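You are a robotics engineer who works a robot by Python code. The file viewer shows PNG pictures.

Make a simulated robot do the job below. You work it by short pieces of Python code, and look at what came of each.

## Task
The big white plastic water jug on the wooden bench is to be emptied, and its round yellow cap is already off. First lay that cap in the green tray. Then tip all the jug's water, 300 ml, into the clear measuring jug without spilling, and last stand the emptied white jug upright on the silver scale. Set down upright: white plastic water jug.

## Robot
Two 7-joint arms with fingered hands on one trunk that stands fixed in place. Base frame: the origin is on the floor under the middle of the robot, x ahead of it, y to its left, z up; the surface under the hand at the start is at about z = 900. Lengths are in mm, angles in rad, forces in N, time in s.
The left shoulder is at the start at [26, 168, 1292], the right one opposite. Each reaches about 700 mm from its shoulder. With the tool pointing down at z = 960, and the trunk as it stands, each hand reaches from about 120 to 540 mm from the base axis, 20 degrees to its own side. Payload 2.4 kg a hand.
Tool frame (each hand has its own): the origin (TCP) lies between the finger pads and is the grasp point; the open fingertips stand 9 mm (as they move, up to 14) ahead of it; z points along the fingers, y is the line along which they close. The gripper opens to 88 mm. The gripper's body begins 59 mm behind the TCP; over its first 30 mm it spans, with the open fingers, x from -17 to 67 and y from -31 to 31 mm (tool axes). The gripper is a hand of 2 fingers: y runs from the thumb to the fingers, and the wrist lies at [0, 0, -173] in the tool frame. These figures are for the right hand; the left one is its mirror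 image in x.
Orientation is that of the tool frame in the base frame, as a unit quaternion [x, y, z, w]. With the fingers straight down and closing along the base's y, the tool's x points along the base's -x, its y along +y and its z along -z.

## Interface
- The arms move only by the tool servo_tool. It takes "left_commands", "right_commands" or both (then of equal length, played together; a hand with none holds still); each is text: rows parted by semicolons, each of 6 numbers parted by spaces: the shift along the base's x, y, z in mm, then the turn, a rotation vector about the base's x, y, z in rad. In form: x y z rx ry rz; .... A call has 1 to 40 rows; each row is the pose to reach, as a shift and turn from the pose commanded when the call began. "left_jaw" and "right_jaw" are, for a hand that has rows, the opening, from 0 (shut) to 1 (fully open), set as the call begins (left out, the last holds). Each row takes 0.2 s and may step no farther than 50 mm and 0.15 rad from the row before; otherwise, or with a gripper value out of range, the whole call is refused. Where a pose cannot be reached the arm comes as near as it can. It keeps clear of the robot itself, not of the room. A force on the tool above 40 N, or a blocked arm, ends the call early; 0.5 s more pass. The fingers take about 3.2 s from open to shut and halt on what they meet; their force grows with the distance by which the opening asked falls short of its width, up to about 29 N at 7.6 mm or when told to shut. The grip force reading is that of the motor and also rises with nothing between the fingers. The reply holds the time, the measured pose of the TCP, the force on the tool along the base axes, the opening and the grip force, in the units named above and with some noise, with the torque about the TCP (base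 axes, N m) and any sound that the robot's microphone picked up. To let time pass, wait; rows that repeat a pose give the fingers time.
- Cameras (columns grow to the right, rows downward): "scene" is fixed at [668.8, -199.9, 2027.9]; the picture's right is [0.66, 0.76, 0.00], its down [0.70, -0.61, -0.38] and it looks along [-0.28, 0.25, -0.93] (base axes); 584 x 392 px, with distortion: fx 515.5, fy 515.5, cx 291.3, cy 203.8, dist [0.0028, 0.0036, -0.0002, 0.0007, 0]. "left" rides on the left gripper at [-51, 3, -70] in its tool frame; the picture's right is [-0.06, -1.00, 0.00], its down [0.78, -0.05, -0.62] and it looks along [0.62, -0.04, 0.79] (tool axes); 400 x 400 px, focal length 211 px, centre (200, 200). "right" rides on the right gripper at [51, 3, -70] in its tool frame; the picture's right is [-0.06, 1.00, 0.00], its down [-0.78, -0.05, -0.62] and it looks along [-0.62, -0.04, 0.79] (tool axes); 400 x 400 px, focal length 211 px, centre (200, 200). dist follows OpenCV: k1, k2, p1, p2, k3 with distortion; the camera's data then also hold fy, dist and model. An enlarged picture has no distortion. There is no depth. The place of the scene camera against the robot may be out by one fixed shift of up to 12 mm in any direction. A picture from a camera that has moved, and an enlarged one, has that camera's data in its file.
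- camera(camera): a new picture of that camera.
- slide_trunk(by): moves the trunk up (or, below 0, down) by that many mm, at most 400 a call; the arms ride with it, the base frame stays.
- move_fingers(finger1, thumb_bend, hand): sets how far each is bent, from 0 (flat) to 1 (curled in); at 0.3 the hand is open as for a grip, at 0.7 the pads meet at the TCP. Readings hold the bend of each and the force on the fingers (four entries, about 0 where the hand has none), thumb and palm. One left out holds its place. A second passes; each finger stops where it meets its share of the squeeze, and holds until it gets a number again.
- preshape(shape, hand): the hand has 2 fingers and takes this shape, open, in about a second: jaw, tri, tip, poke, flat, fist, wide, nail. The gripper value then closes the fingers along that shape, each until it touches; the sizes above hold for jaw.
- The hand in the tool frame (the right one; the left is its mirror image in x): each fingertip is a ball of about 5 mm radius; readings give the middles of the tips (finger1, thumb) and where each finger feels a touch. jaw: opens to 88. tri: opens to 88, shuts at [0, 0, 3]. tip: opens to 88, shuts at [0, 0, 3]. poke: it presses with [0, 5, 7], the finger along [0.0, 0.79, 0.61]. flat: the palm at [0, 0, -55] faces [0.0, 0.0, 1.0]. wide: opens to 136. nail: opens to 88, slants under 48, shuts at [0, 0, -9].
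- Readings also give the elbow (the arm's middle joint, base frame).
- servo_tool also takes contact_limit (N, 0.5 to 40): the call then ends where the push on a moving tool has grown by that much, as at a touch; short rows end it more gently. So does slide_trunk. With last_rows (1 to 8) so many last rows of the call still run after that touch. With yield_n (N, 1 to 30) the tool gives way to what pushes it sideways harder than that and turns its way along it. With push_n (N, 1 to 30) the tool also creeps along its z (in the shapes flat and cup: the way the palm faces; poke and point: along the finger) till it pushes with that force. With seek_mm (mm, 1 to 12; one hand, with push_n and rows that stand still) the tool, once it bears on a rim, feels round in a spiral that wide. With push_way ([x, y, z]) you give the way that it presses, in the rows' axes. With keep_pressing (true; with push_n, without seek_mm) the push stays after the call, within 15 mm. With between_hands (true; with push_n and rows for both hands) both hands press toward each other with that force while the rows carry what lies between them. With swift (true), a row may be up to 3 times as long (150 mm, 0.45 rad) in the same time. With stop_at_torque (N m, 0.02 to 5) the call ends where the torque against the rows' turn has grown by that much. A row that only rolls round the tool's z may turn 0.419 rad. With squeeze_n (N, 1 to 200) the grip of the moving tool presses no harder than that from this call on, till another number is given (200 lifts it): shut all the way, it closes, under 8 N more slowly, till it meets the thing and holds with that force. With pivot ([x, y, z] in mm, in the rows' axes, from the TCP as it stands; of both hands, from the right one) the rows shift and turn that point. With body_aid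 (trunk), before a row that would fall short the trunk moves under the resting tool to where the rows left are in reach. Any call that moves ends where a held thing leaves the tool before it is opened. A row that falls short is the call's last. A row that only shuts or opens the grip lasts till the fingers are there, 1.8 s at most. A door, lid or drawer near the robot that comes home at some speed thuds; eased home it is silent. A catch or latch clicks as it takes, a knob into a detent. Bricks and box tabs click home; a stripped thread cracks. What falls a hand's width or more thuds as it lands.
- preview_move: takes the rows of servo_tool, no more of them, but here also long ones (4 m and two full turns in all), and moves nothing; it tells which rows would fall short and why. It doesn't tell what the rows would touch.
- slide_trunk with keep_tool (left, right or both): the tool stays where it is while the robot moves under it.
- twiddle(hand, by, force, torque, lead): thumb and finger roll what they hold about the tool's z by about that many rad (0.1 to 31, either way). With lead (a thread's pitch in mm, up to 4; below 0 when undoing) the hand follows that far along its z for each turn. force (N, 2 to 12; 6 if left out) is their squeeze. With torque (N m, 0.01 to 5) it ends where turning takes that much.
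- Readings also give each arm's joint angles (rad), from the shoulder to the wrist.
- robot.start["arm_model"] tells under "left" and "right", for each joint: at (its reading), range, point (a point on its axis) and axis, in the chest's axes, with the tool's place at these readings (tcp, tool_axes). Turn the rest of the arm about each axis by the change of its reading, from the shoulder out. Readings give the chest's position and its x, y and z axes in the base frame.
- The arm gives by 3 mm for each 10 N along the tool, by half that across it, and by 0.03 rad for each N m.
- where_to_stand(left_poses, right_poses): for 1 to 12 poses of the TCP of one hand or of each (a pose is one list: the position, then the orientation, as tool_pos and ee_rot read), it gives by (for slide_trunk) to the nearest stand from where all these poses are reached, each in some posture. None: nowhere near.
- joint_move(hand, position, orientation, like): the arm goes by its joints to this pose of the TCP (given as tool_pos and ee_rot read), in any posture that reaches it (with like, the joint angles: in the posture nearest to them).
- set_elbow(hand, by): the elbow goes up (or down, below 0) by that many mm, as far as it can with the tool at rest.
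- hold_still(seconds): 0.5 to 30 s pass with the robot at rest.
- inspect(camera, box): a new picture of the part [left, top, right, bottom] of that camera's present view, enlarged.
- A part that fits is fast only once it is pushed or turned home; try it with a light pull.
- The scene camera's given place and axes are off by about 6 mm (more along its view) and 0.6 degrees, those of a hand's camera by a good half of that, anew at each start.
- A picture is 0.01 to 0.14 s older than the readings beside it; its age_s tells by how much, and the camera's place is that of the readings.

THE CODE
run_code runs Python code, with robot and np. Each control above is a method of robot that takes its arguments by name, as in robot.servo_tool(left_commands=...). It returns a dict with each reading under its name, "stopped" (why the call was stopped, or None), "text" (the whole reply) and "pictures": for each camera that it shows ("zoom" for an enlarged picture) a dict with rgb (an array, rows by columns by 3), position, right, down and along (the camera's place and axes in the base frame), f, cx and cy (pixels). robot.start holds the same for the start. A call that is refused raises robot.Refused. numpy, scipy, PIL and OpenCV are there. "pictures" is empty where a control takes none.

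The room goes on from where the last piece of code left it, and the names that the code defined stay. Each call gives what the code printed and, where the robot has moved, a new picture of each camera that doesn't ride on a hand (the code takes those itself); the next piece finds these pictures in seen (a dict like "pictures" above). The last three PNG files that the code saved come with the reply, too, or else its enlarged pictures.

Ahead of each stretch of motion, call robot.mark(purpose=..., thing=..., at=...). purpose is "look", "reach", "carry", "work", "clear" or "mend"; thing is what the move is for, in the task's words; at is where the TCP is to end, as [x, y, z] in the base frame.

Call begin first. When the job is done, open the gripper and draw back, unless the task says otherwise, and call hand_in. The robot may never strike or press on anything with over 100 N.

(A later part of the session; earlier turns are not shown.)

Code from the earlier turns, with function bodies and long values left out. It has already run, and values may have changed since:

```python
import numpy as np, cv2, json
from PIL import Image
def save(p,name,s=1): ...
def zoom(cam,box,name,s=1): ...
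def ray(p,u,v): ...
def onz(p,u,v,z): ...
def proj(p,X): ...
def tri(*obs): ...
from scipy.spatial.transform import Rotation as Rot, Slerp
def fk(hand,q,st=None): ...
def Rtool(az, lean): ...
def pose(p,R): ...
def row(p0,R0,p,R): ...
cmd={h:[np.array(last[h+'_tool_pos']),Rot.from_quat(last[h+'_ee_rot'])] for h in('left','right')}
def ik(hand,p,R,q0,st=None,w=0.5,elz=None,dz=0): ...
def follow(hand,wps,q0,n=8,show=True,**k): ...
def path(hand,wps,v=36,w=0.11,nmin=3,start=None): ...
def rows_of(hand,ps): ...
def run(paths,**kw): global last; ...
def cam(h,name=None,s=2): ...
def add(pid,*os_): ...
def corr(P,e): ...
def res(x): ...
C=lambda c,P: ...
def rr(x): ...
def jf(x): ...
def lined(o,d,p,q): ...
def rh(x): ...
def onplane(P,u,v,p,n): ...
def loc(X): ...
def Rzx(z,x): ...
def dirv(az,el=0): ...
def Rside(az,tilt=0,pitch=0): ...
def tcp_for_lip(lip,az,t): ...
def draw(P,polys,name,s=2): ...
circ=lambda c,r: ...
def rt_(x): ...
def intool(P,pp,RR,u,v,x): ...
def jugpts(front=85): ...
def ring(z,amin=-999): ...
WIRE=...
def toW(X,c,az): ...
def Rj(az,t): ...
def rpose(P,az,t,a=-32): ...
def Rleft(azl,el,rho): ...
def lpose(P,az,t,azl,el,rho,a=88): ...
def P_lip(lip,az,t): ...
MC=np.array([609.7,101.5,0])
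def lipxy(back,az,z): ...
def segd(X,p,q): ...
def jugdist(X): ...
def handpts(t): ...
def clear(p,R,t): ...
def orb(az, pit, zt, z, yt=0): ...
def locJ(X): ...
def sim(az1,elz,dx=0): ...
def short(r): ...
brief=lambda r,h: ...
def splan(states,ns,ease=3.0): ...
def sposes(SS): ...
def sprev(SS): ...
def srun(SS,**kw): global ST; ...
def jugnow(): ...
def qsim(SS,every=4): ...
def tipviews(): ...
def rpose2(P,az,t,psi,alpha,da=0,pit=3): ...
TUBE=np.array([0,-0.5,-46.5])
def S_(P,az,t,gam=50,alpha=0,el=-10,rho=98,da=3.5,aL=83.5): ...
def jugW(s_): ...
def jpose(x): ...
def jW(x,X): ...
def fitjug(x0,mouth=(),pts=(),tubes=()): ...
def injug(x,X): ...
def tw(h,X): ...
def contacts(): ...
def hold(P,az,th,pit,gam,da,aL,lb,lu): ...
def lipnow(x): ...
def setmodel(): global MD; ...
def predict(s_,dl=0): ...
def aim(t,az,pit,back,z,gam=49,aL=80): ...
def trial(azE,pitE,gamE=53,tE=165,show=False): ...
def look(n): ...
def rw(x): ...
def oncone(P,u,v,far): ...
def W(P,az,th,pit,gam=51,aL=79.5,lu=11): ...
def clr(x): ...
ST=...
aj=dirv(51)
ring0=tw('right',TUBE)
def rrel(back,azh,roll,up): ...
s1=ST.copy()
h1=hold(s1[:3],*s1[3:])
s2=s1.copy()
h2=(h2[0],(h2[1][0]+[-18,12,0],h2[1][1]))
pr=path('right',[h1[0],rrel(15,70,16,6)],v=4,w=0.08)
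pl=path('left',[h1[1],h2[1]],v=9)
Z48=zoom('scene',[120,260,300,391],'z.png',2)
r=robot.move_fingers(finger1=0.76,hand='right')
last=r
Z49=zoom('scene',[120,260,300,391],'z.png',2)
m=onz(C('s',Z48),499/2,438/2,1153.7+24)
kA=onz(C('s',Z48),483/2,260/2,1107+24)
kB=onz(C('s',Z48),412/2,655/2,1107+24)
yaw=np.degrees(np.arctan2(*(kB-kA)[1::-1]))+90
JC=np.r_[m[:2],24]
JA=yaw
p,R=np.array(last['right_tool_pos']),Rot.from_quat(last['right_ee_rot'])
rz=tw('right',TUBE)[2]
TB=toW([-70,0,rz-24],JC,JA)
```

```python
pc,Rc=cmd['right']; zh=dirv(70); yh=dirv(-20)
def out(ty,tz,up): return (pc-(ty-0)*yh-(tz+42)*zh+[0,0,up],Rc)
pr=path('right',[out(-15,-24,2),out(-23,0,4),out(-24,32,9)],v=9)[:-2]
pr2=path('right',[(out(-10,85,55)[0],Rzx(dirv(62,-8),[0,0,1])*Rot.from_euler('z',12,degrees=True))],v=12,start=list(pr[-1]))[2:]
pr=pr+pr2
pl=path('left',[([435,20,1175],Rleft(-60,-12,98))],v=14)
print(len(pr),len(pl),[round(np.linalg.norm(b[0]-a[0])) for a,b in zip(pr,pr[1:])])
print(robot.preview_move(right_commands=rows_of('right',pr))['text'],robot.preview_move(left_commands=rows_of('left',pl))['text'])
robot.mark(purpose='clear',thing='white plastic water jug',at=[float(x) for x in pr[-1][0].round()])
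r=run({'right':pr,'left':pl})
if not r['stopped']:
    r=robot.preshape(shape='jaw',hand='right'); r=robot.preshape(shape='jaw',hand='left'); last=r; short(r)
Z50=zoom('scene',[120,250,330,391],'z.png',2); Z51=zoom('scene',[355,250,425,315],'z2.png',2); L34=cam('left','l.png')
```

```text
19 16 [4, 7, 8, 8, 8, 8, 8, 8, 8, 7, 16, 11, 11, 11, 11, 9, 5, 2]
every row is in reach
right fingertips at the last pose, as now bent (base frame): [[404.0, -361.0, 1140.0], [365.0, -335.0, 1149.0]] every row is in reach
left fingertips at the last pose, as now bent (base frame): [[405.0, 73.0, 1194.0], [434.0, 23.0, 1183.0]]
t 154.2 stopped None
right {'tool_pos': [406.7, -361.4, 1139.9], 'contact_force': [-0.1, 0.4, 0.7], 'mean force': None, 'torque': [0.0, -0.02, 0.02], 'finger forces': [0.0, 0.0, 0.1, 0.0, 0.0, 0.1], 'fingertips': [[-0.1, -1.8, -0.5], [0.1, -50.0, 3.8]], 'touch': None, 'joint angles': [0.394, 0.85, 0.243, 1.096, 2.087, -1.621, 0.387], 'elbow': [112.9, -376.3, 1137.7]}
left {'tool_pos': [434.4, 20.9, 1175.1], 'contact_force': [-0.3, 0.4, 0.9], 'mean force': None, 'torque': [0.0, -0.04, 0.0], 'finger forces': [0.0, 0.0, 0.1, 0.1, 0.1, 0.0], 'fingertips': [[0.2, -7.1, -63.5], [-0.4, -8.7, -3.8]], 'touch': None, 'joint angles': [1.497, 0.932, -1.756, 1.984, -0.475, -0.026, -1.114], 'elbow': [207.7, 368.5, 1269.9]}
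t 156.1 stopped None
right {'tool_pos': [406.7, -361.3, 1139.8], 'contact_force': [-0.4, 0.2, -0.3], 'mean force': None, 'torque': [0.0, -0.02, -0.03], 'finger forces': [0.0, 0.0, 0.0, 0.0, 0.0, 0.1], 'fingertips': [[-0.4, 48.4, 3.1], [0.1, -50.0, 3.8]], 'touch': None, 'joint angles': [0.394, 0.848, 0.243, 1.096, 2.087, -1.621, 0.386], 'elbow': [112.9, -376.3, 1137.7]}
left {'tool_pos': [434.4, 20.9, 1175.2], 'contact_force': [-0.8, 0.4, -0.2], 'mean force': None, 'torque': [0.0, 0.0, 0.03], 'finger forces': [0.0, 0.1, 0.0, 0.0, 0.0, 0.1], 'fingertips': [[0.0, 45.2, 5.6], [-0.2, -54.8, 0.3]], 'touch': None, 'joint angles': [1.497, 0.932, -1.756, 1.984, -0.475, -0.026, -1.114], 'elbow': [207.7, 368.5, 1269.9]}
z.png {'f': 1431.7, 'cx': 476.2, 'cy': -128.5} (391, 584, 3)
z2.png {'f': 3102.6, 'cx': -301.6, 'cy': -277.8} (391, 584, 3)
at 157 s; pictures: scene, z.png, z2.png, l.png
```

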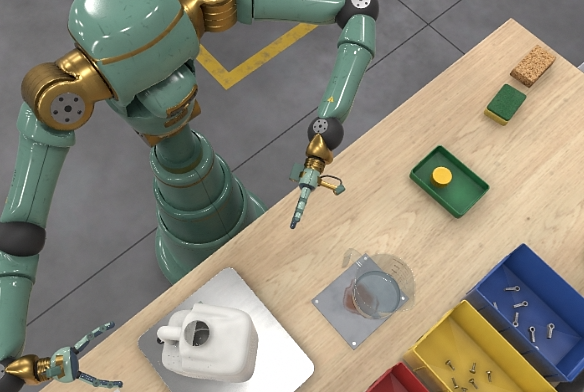

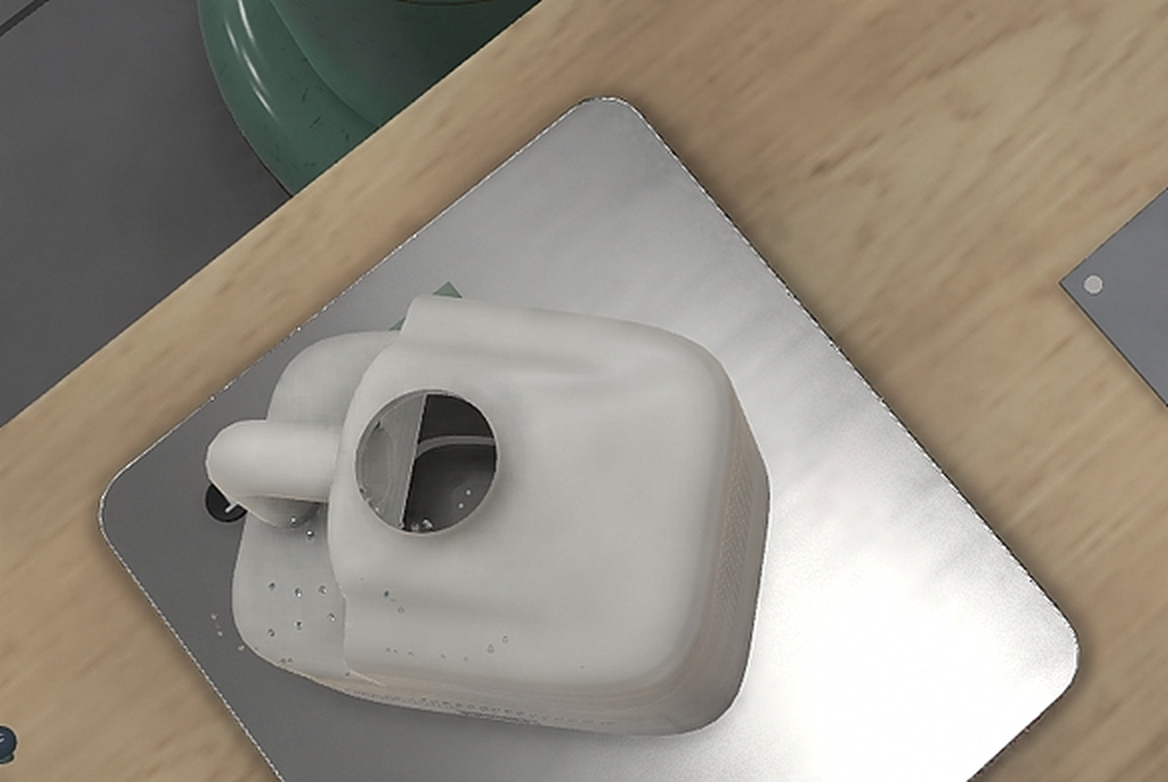

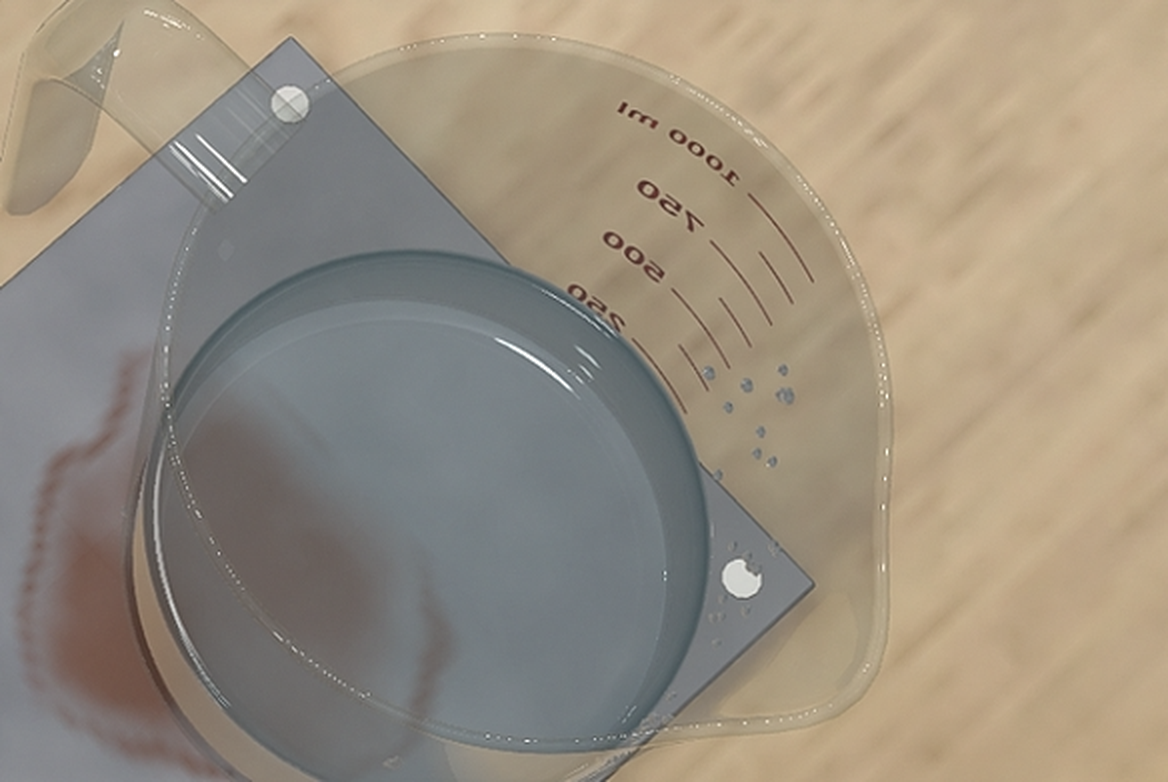

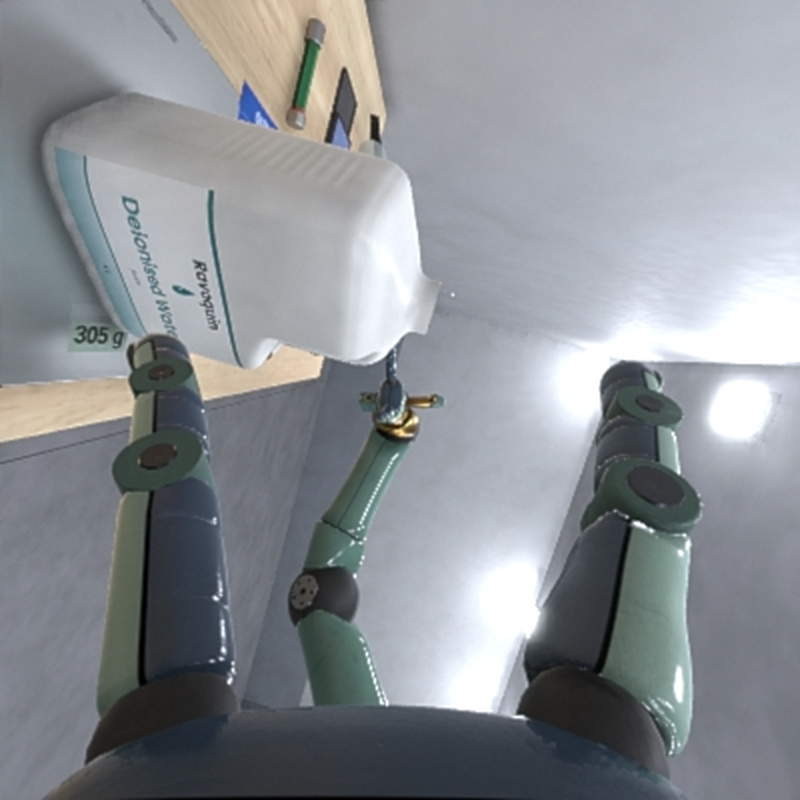

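```python
def avgzoom(c,box,n=4):
    Ps=[robot.inspect(camera=c,box=box)['pictures']['zoom'] for _ in range(n)]; P=dict(Ps[0]); P['rgb']=np.mean([q['rgb'] for q in Ps],0); return P
Z52=avgzoom('scene',[342,268,410,328]); save(Z52,'z.png',3)
Z53=avgzoom('scene',[175,310,220,355],2); Image.fromarray(np.clip((Z53['rgb']/255)**0.6*255,0,255).astype(np.uint8)).crop((150,60,440,330)).resize((870,810),Image.LANCZOS).save('z2.png')
Ls=[robot.inspect(camera='left',box=[20,140,80,200])['pictures']['zoom']['rgb'] for _ in range(3)]
R30=cam('right'); Image.fromarray(np.hstack(Ls+[R30['rgb']]).astype(np.uint8)).save('l.png')
```

```text
at 162 s; pictures: z.png, z2.png, l.png
```

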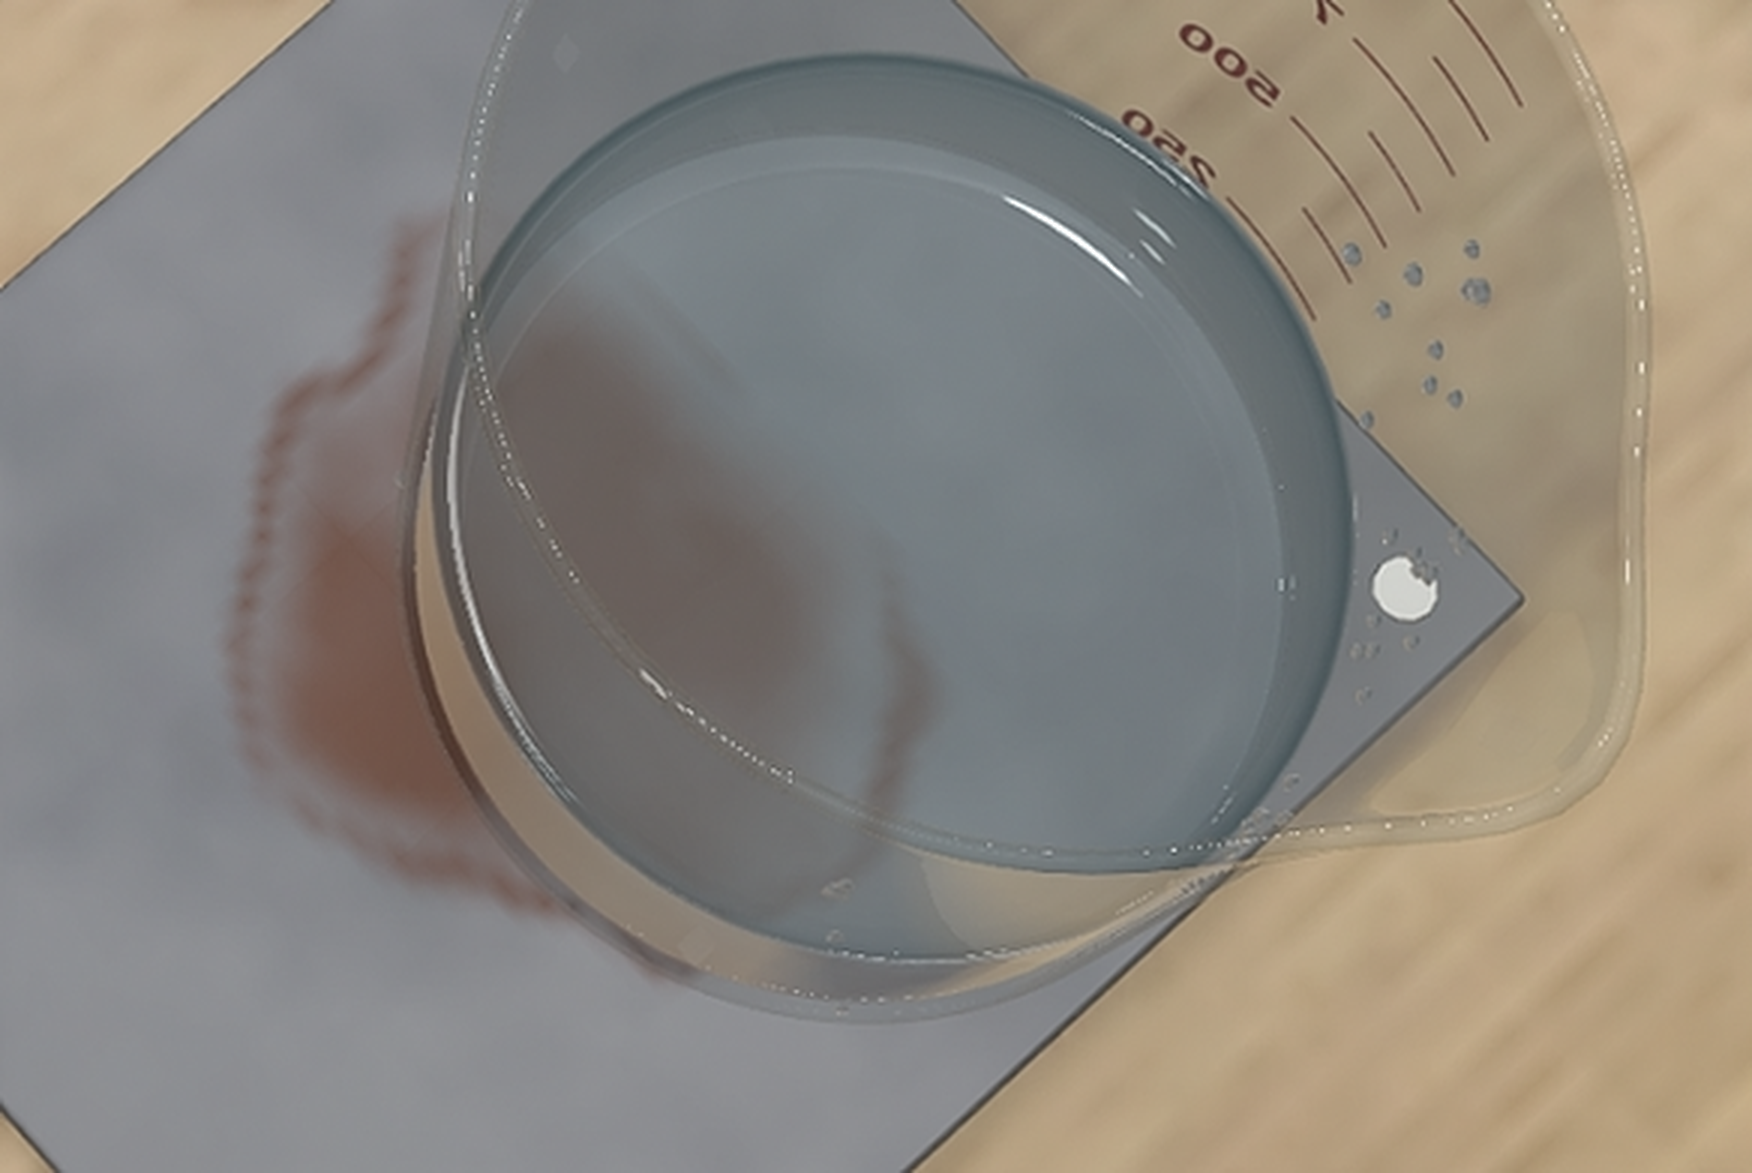

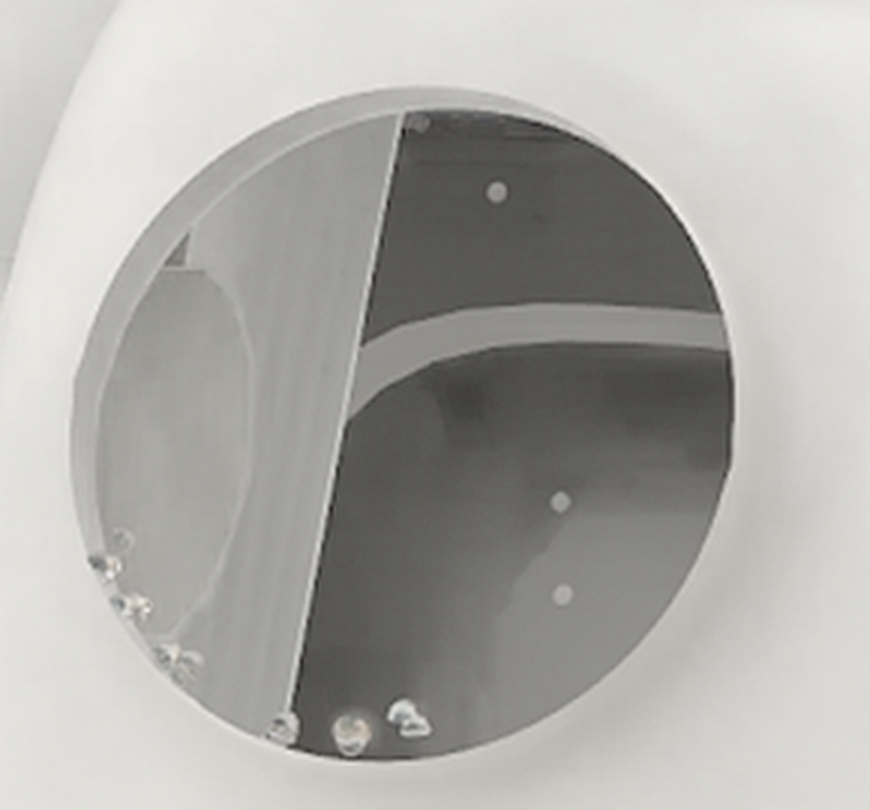

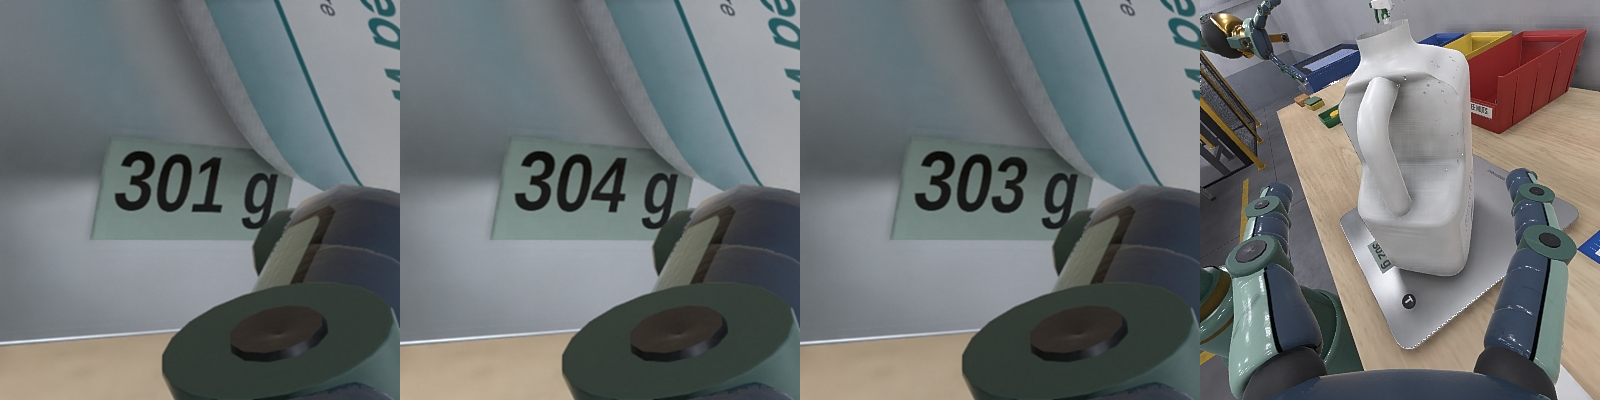

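```python
from PIL import Image
r=robot.camera(camera='scene'); Image.fromarray(r['pictures']['scene']['rgb']).resize((1168,784),Image.LANCZOS).save('/tmp/F1.png')
print(r['text'][:1500])
r=robot.camera(camera='left'); Image.fromarray(r['pictures']['left']['rgb']).resize((800,800),Image.LANCZOS).save('/tmp/F2.png')
r=robot.camera(camera='right'); Image.fromarray(r['pictures']['right']['rgb']).resize((800,800),Image.LANCZOS).save('/tmp/F3.png')
import inspect as _i
```

```text
taken
<lambda> (c, P)
at 166 s; pictures: F1.png, F2.png, F3.png
```

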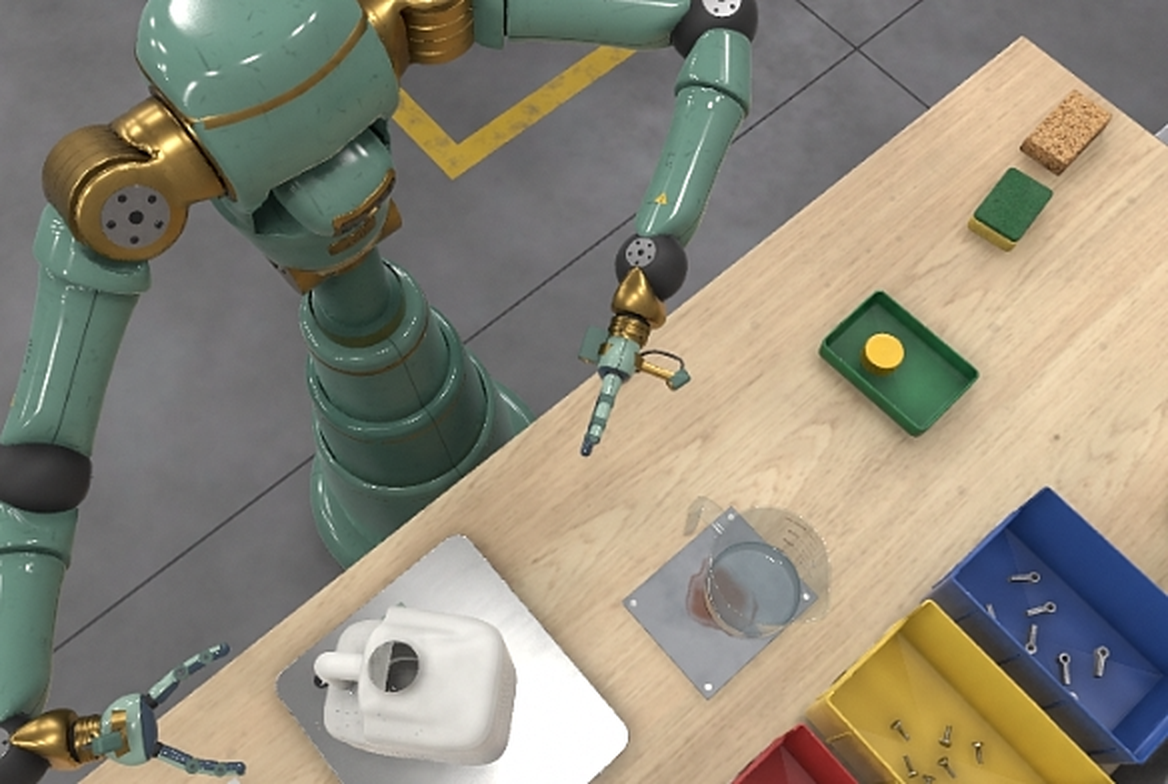

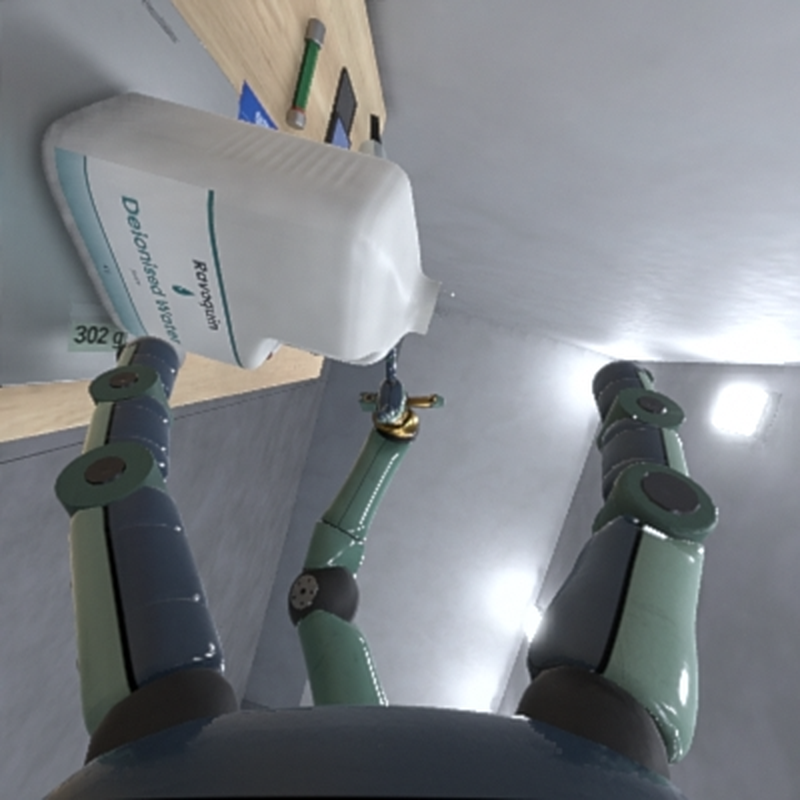

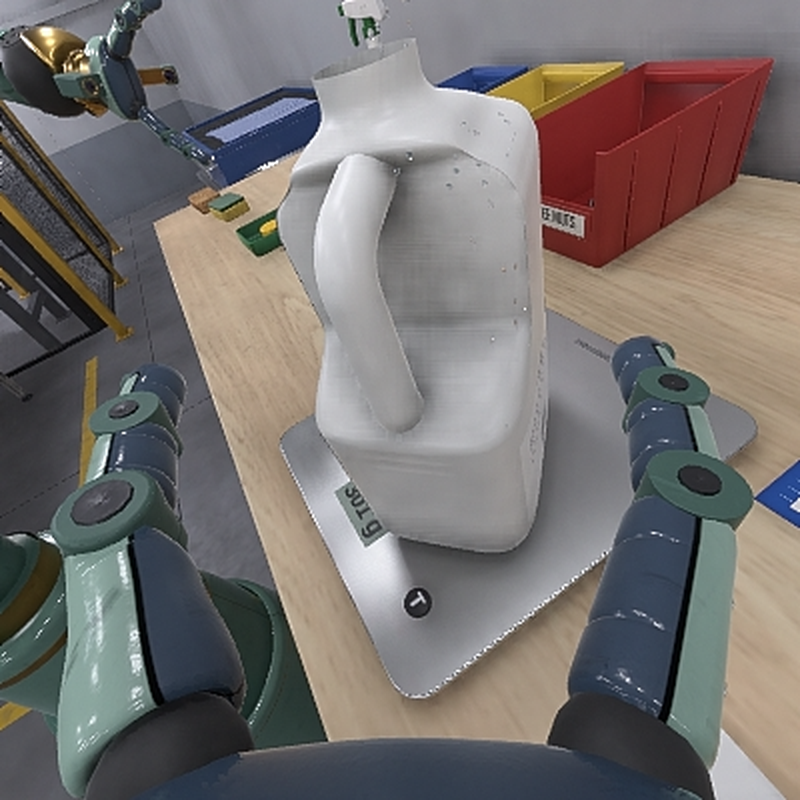

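```python
a=robot.start['pictures']['scene']['rgb']
b=robot.camera(camera='scene')['pictures']['scene']['rgb']
Image.fromarray(np.vstack([a,b])).resize((1168,1568),Image.LANCZOS).save('/tmp/F4.png')
r=robot.inspect(camera='scene',box=[330,240,425,335]); Pm=r['pictures']['zoom']; print(Pm['rgb'].shape, {k:v for k,v in Pm.items() if k!='rgb'})
im=Image.fromarray(Pm['rgb']); im.resize((im.width*2,im.height*2),Image.LANCZOS).save('/tmp/F5.png')
r=robot.inspect(camera='scene',box=[165,302,229,366]); Pw=r['pictures']['zoom']; print(Pw['rgb'].shape)
im=Image.fromarray(Pw['rgb']); im.resize((im.width*2,im.height*2),Image.LANCZOS).save('/tmp/F6.png')
```

```text
(391, 584, 3) {'position': array([ 668.8, -199.9, 2027.9]), 'right': array([0.655, 0.755, 0.   ]), 'down': array([ 0.699, -0.607, -0.377]), 'along': array([-0.285,  0.247, -0.926]), 'f': 2124.9, 'cx': -63.1, 'cy': -149.3, 'age_s': 0.107}
(391, 584, 3)
at 171 s; pictures: F4.png, F5.png, F6.png
```

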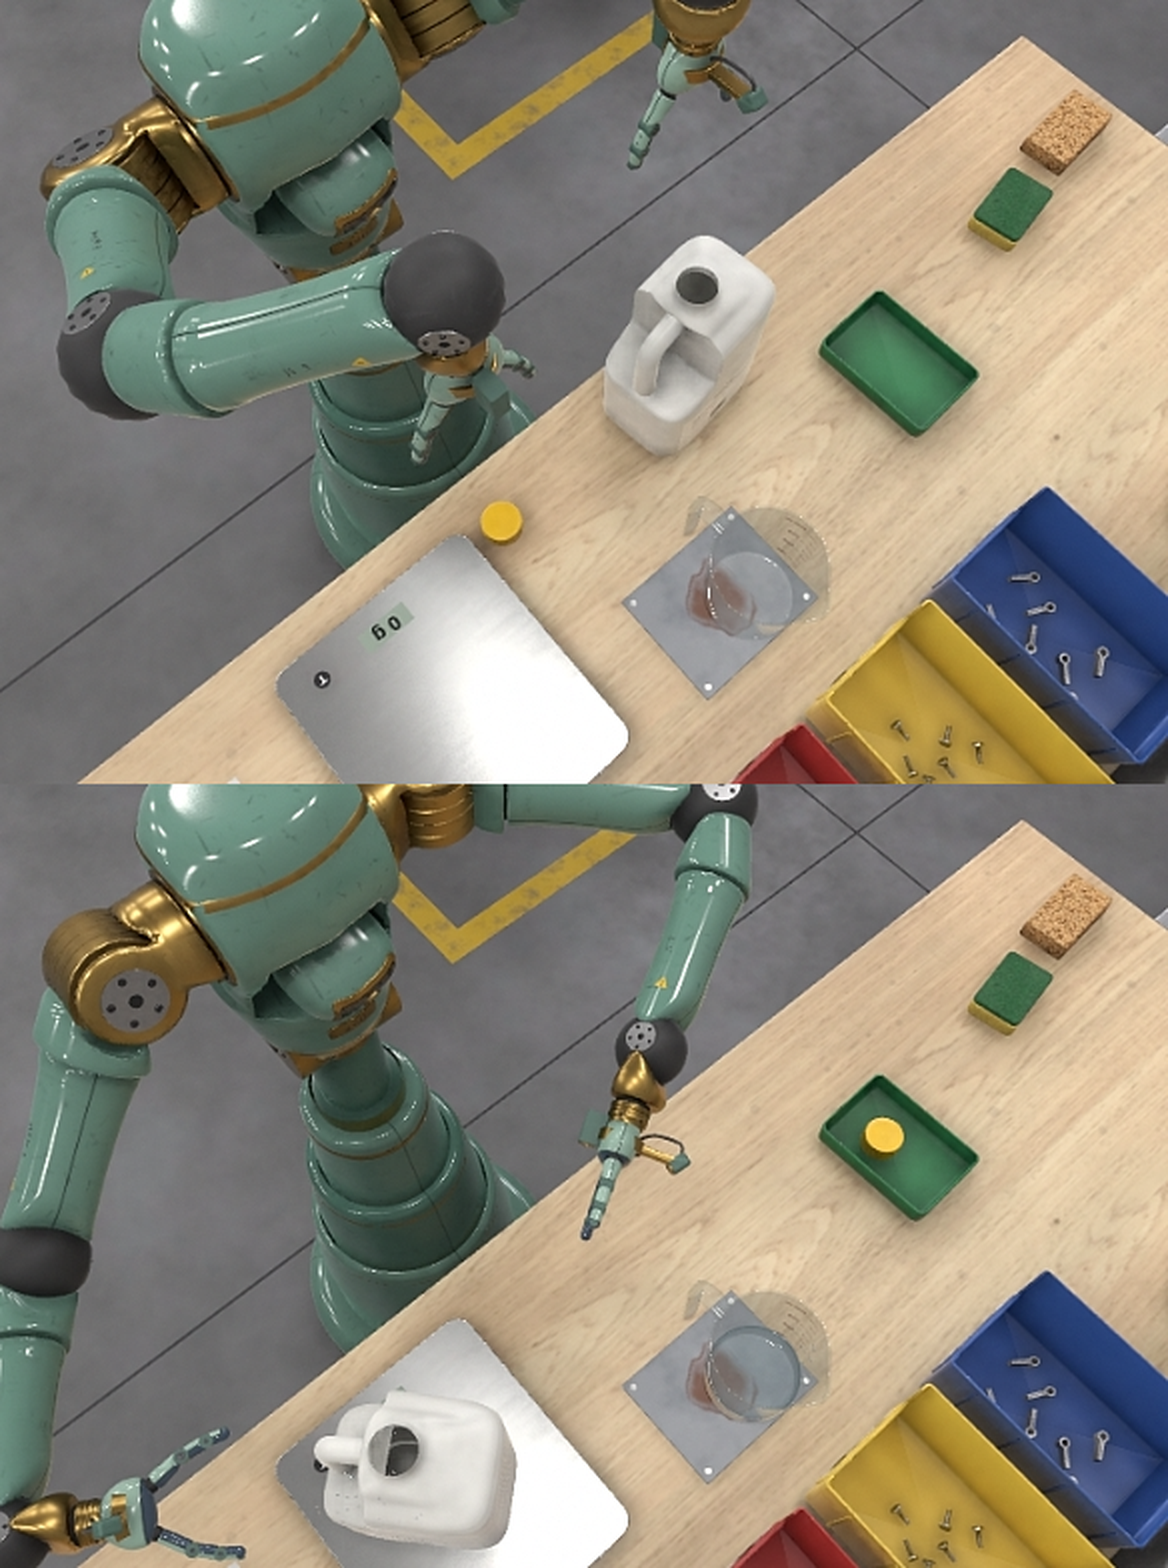

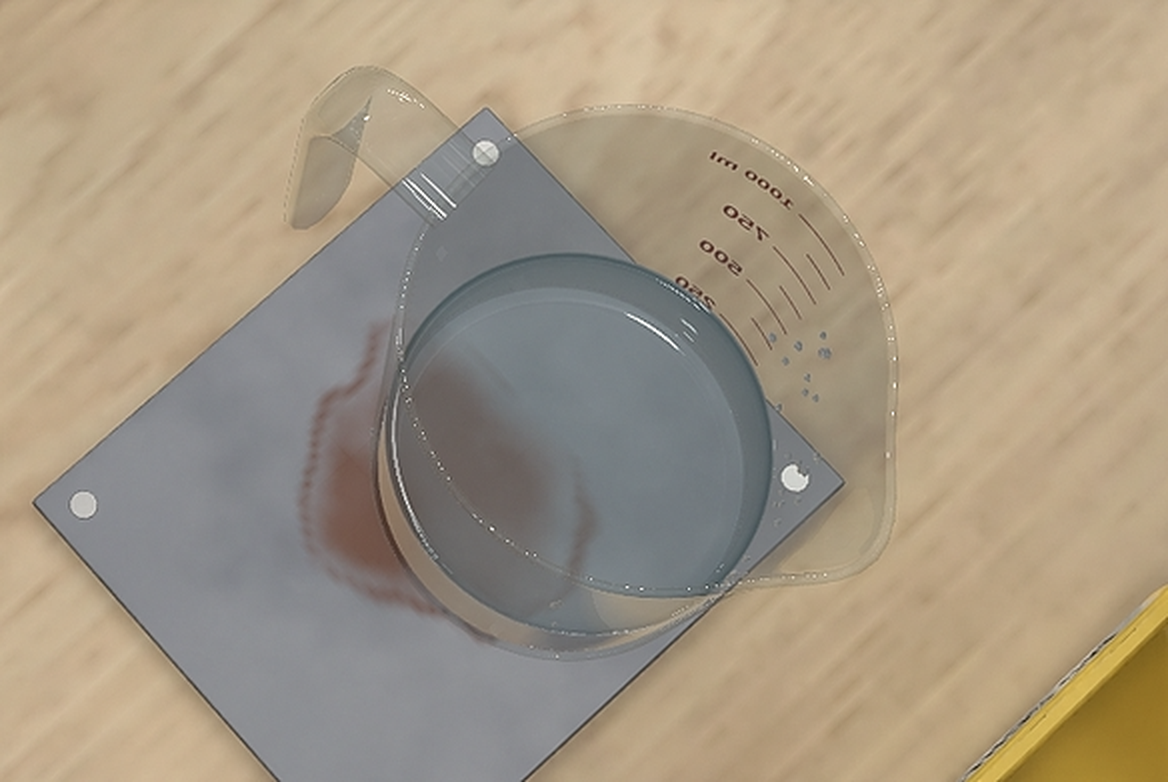

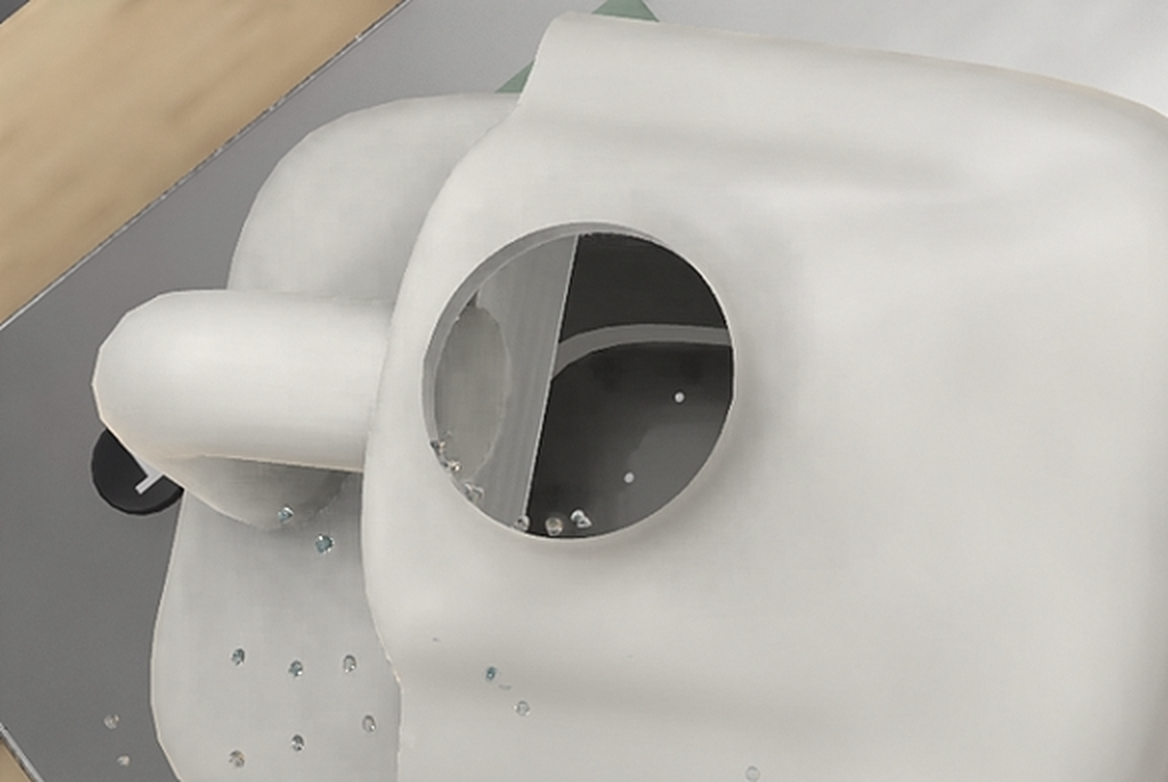

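```python
ims=[]
for i in range(6):
    r=robot.inspect(camera='scene',box=[345,253,415,323]); Pm=r['pictures']['zoom']; ims.append(Pm['rgb'].astype(float))
A=np.mean(ims,0); print({k:v for k,v in Pm.items() if k!='rgb'})
Pc=C('s',Pm); print({k:v for k,v in Pc.items() if k!='rgb'})
lo,hi=np.percentile(A,0.5),np.percentile(A,99.5)
im=Image.fromarray(np.clip((A-lo)/(hi-lo)*255,0,255).astype(np.uint8)); im.resize((im.width*3,im.height*3),Image.BICUBIC).save('/tmp/F7.png')
print(MC)
```

```text
{'position': array([ 668.8, -199.9, 2027.9]), 'right': array([0.655, 0.755, 0.   ]), 'down': array([ 0.699, -0.607, -0.377]), 'along': array([-0.285,  0.247, -0.926]), 'f': 2880.5, 'cx': -203.5, 'cy': -274.8, 'age_s': 0.105}
{'position': array([ 671.298, -195.573, 2039.926]), 'right': array([0.654, 0.757, 0.002]), 'down': array([ 0.701, -0.604, -0.379]), 'along': array([-0.286,  0.249, -0.926]), 'f': 2880.5, 'cx': -203.5, 'cy': -274.8, 'age_s': 0.105}
[609.7 101.5   0. ]
at 174 s; pictures: F7.png
```

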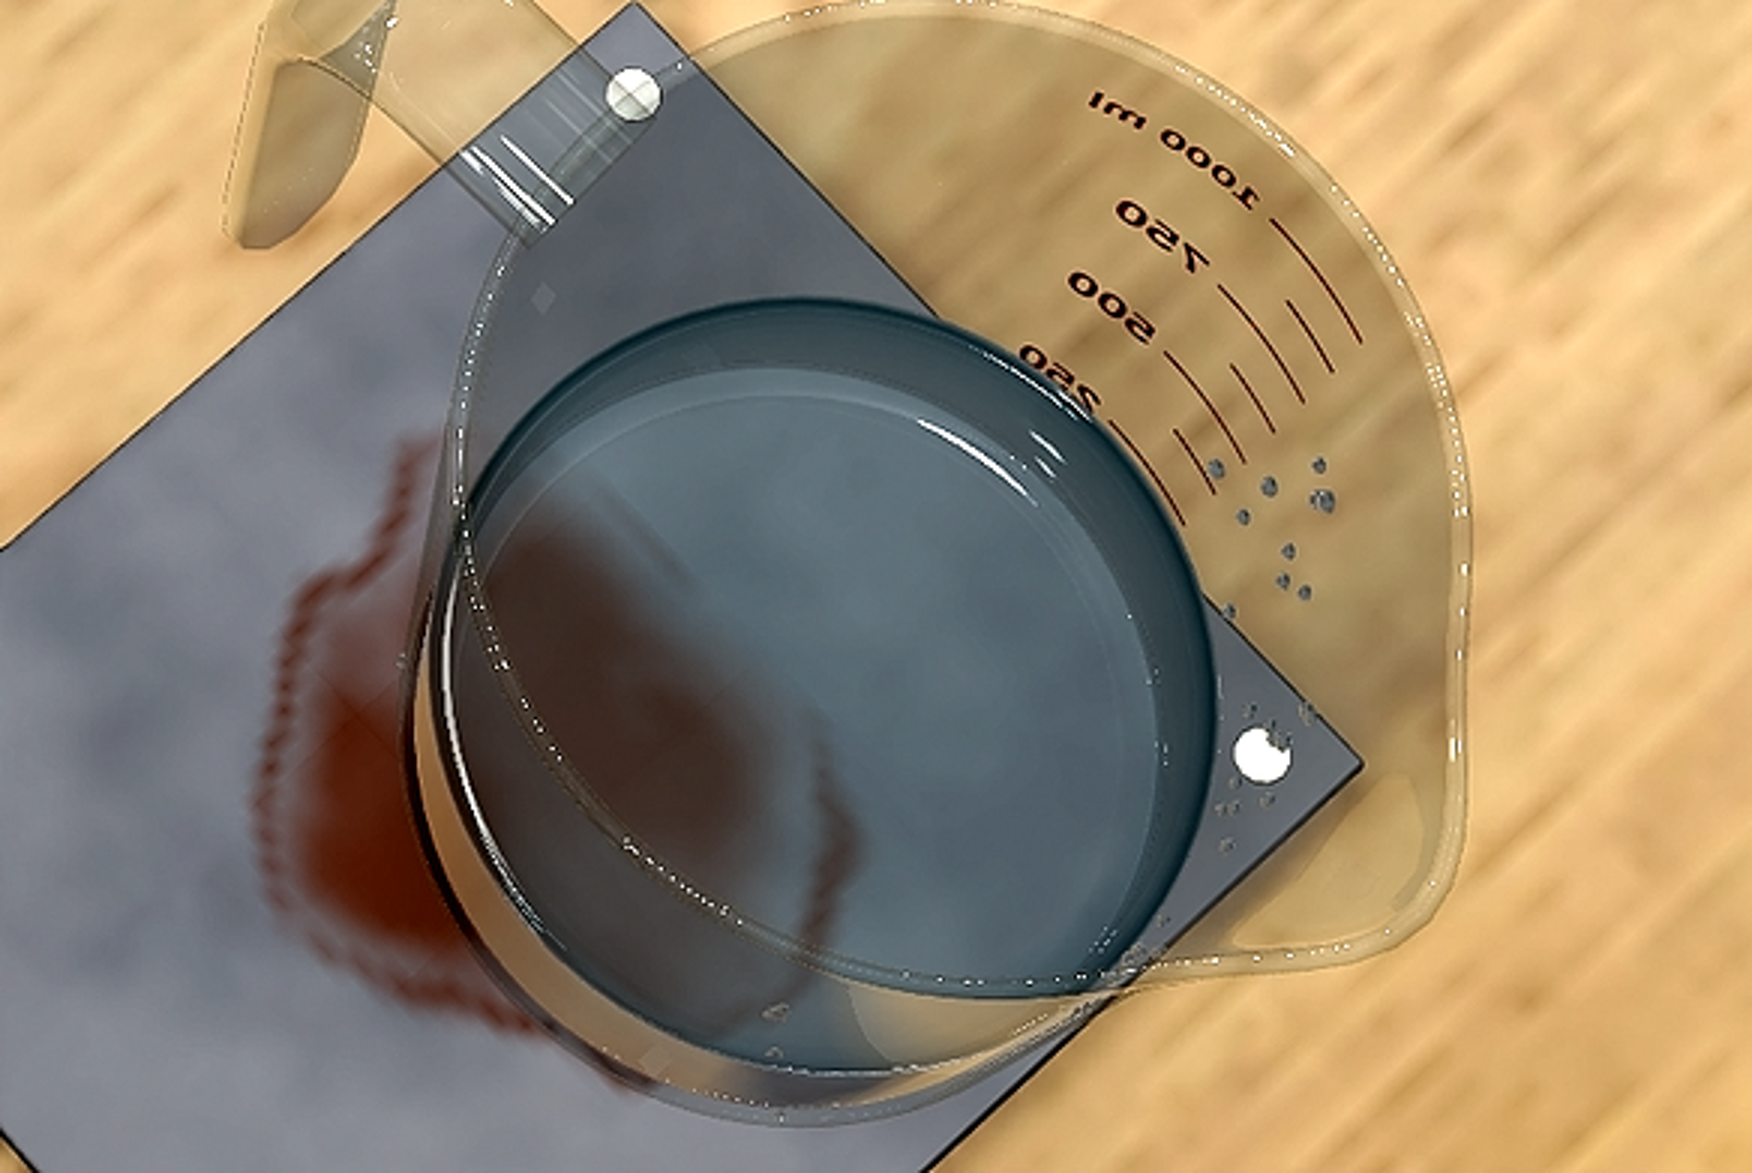

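```python
from scipy.optimize import least_squares
def px(l): return [((u+.5)/3-.5,(v+.5)/3-.5) for u,v in l]
wat=px([(800,295),(940,320),(1050,385),(1150,485),(1205,600),(1217,700),(1200,820),(1150,920),(850,1074),(700,1046),(560,958),(468,830),(432,680),(470,505),(550,400),(670,320)])
rim=px([(1100,25),(1250,105),(1370,220),(1445,370),(690,55),(505,240),(448,440),(462,600),(530,755),(640,875),(800,965),(950,995)])
bot=px([(800,1128),(650,1095),(550,1030),(460,925),(405,780),(950,1100)])
def fitc(pts,z):
    X=np.array([onz(Pc,u,v,z)[:2] for u,v in pts])
    s=least_squares(lambda q:np.hypot(*(X-q[:2]).T)-q[2],[610,100,55]); return s.x,np.abs(s.fun).max()
cr=fitc(rim,1050); print('rim',cr)
for z in (902,905,908): print('bot',z,fitc(bot,z))
for z in (936,940,943,946,950): print('wat',z,fitc(wat,z))
marks={250:(1185,524),375:(1215,494),500:(1245,463),625:(1275,432),750:(1304,403),875:(1333,372),1000:(1362,343)}
for m,p in marks.items():
    (u,v),=px([p]); print(m,[(z,round(float(np.hypot(*(onz(Pc,u,v,z)[:2]-cr[0][:2]))),1)) for z in np.round(939.5+(m-250)*0.115+np.array([-4,-2,0,2]),1)])
```

```text
rim (array([610.114, 100.722,  59.71 ]), np.float64(0.6802711408008548))
bot 902 (array([610.122, 103.974,  51.019]), np.float64(0.19501884448058604))
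bot 905 (array([610.283, 103.185,  50.885]), np.float64(0.19450470122327346))
bot 908 (array([610.445, 102.395,  50.75 ]), np.float64(0.1939905585352264))
wat 936 (array([609.725, 104.093,  50.501]), np.float64(0.6988079777710681))
wat 940 (array([609.948, 103.007,  50.318]), np.float64(0.6962759278609667))
wat 943 (array([610.115, 102.193,  50.181]), np.float64(0.6943768845376326))
wat 946 (array([610.283, 101.378,  50.043]), np.float64(0.6924778369525342))
wat 950 (array([610.506, 100.293,  49.86 ]), np.float64(0.6899457674583118))
250 [(np.float64(935.5), 55.4), (np.float64(937.5), 54.8), (np.float64(939.5), 54.2), (np.float64(941.5), 53.7)]
375 [(np.float64(949.9), 56.6), (np.float64(951.9), 56.0), (np.float64(953.9), 55.4), (np.float64(955.9), 54.8)]
500 [(np.float64(964.2), 57.8), (np.float64(966.2), 57.2), (np.float64(968.2), 56.6), (np.float64(970.2), 56.0)]
625 [(np.float64(978.6), 58.8), (np.float64(980.6), 58.2), (np.float64(982.6), 57.5), (np.float64(984.6), 56.9)]
750 [(np.float64(993.0), 59.4), (np.float64(995.0), 58.8), (np.float64(997.0), 58.2), (np.float64(999.0), 57.5)]
875 [(np.float64(1007.4), 60.0), (np.float64(1009.4), 59.4), (np.float64(1011.4), 58.8), (np.float64(1013.4), 58.2)]
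1000 [(np.float64(1021.8), 60.4), (np.float64(1023.8), 59.8), (np.float64(1025.8), 59.1), (np.float64(1027.8), 58.5)]
at 174 s; pictures: none, as the robot has not moved
```

```python
print(cmd)
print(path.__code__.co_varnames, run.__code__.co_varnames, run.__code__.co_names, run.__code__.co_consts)
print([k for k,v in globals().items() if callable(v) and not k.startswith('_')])
for p in [(1185,524),(1112,420),(1025,350)]:
    (u,v),=px([p]); X=onz(Pc,u,v,940); print(X, np.degrees(np.arctan2(X[1]-101.5,X[0]-610)))
(u,v),=px([(270,20)]); print('handle',onz(Pc,u,v,1020))
Rl=Rleft(-42,-14,98); print(Rl if isinstance(Rl,np.ndarray) else Rl.as_matrix())
```

```text
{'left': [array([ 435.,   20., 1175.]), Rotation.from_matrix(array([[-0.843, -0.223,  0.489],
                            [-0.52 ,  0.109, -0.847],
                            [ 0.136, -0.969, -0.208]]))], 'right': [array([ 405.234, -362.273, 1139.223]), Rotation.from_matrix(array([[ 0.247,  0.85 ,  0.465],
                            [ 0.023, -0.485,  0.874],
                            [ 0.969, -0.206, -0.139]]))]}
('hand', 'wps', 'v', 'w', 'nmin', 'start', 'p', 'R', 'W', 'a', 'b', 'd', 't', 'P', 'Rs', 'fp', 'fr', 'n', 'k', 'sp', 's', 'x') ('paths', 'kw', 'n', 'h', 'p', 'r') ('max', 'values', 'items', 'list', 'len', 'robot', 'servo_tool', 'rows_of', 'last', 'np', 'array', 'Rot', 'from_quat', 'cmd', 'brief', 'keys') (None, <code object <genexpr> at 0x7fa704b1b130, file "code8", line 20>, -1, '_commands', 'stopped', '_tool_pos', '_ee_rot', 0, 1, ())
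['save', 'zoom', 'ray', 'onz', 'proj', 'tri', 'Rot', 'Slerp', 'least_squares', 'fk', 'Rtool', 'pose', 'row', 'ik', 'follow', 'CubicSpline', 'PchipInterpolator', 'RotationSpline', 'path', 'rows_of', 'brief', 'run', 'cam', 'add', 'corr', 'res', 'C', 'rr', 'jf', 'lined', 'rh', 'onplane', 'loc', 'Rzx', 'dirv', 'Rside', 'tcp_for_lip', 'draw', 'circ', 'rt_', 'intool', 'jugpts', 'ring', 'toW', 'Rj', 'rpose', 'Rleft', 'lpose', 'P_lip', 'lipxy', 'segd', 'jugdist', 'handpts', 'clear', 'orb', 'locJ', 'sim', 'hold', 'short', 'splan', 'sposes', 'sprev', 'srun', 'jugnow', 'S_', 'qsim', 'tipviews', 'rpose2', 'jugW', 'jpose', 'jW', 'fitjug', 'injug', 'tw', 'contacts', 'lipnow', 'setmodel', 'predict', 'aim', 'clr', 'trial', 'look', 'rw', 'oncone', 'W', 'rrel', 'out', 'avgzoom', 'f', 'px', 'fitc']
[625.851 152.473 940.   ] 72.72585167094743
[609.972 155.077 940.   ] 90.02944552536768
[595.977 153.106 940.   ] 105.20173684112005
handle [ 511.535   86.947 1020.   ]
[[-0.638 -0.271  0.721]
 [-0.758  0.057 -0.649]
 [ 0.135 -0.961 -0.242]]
at 174 s; pictures: none, as the robot has not moved
```

```python
wps=[(np.array([445,150,1150.]),Rleft(-51,-13,98)),(np.array([490,268,1045.]),Rleft(-40,-14,98))]
PL=path('left',wps)
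print(len(PL))
for p,R in PL:
    pts=np.array([p+R.apply([x,y,z]) for x in(-67,-17,17) for y in(-55,0,55) for z in ((9,-40,-91) if x>-60 else (-60,-91))])
    rr_=np.hypot(pts[:,0]-610,pts[:,1]-101.5)-60; dz=np.maximum(pts[:,2]-1050,0)
    dj=np.hypot(np.maximum(rr_,0),dz).min()
    dh=np.hypot(np.maximum(np.hypot(pts[:,0]-525,pts[:,1]-89)-20,0),dz).min()
    print(np.round(p),round(dj),round(dh),round(pts[:,2].min()))
print(robot.preview_move(left_commands=rows_of('left',PL))['text'])
p,R=PL[-1]; cp=p+R.apply([-51,3,-70]); d=np.array([618,154,942])-cp; dl=R.inv().apply(d)
print(cp, 200+211*np.dot(dl,[-.06,-1,0])/np.dot(dl,[.62,-.04,.79]),200+211*np.dot(dl,[.78,-.05,-.62])/np.dot(dl,[.62,-.04,.79]))
```

```text
12
[ 435.   26. 1175.] 126 97 1117
[ 435.   44. 1174.] 129 98 1117
[ 437.   72. 1170.] 126 89 1113
[ 440.  105. 1164.] 120 85 1106
[ 443.  135. 1155.] 118 88 1097
[ 447.  163. 1145.] 119 98 1087
[ 453.  189. 1130.] 123 109 1073
[ 462.  214. 1110.] 129 118 1053
[ 472.  237. 1086.] 130 127 1029
[ 482.  255. 1064.] 130 135 1007
[ 488.  265. 1050.] 131 142 993
[ 490.  268. 1045.] 130 145 988
every row is in reach
left fingertips at the last pose, as now bent (base frame): [[479.0, 268.0, 997.0], [505.0, 264.0, 1091.0]]
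[ 468.299  351.593 1052.165] 147.19972367794261 85.03652178948317
at 174 s; pictures: scene
```

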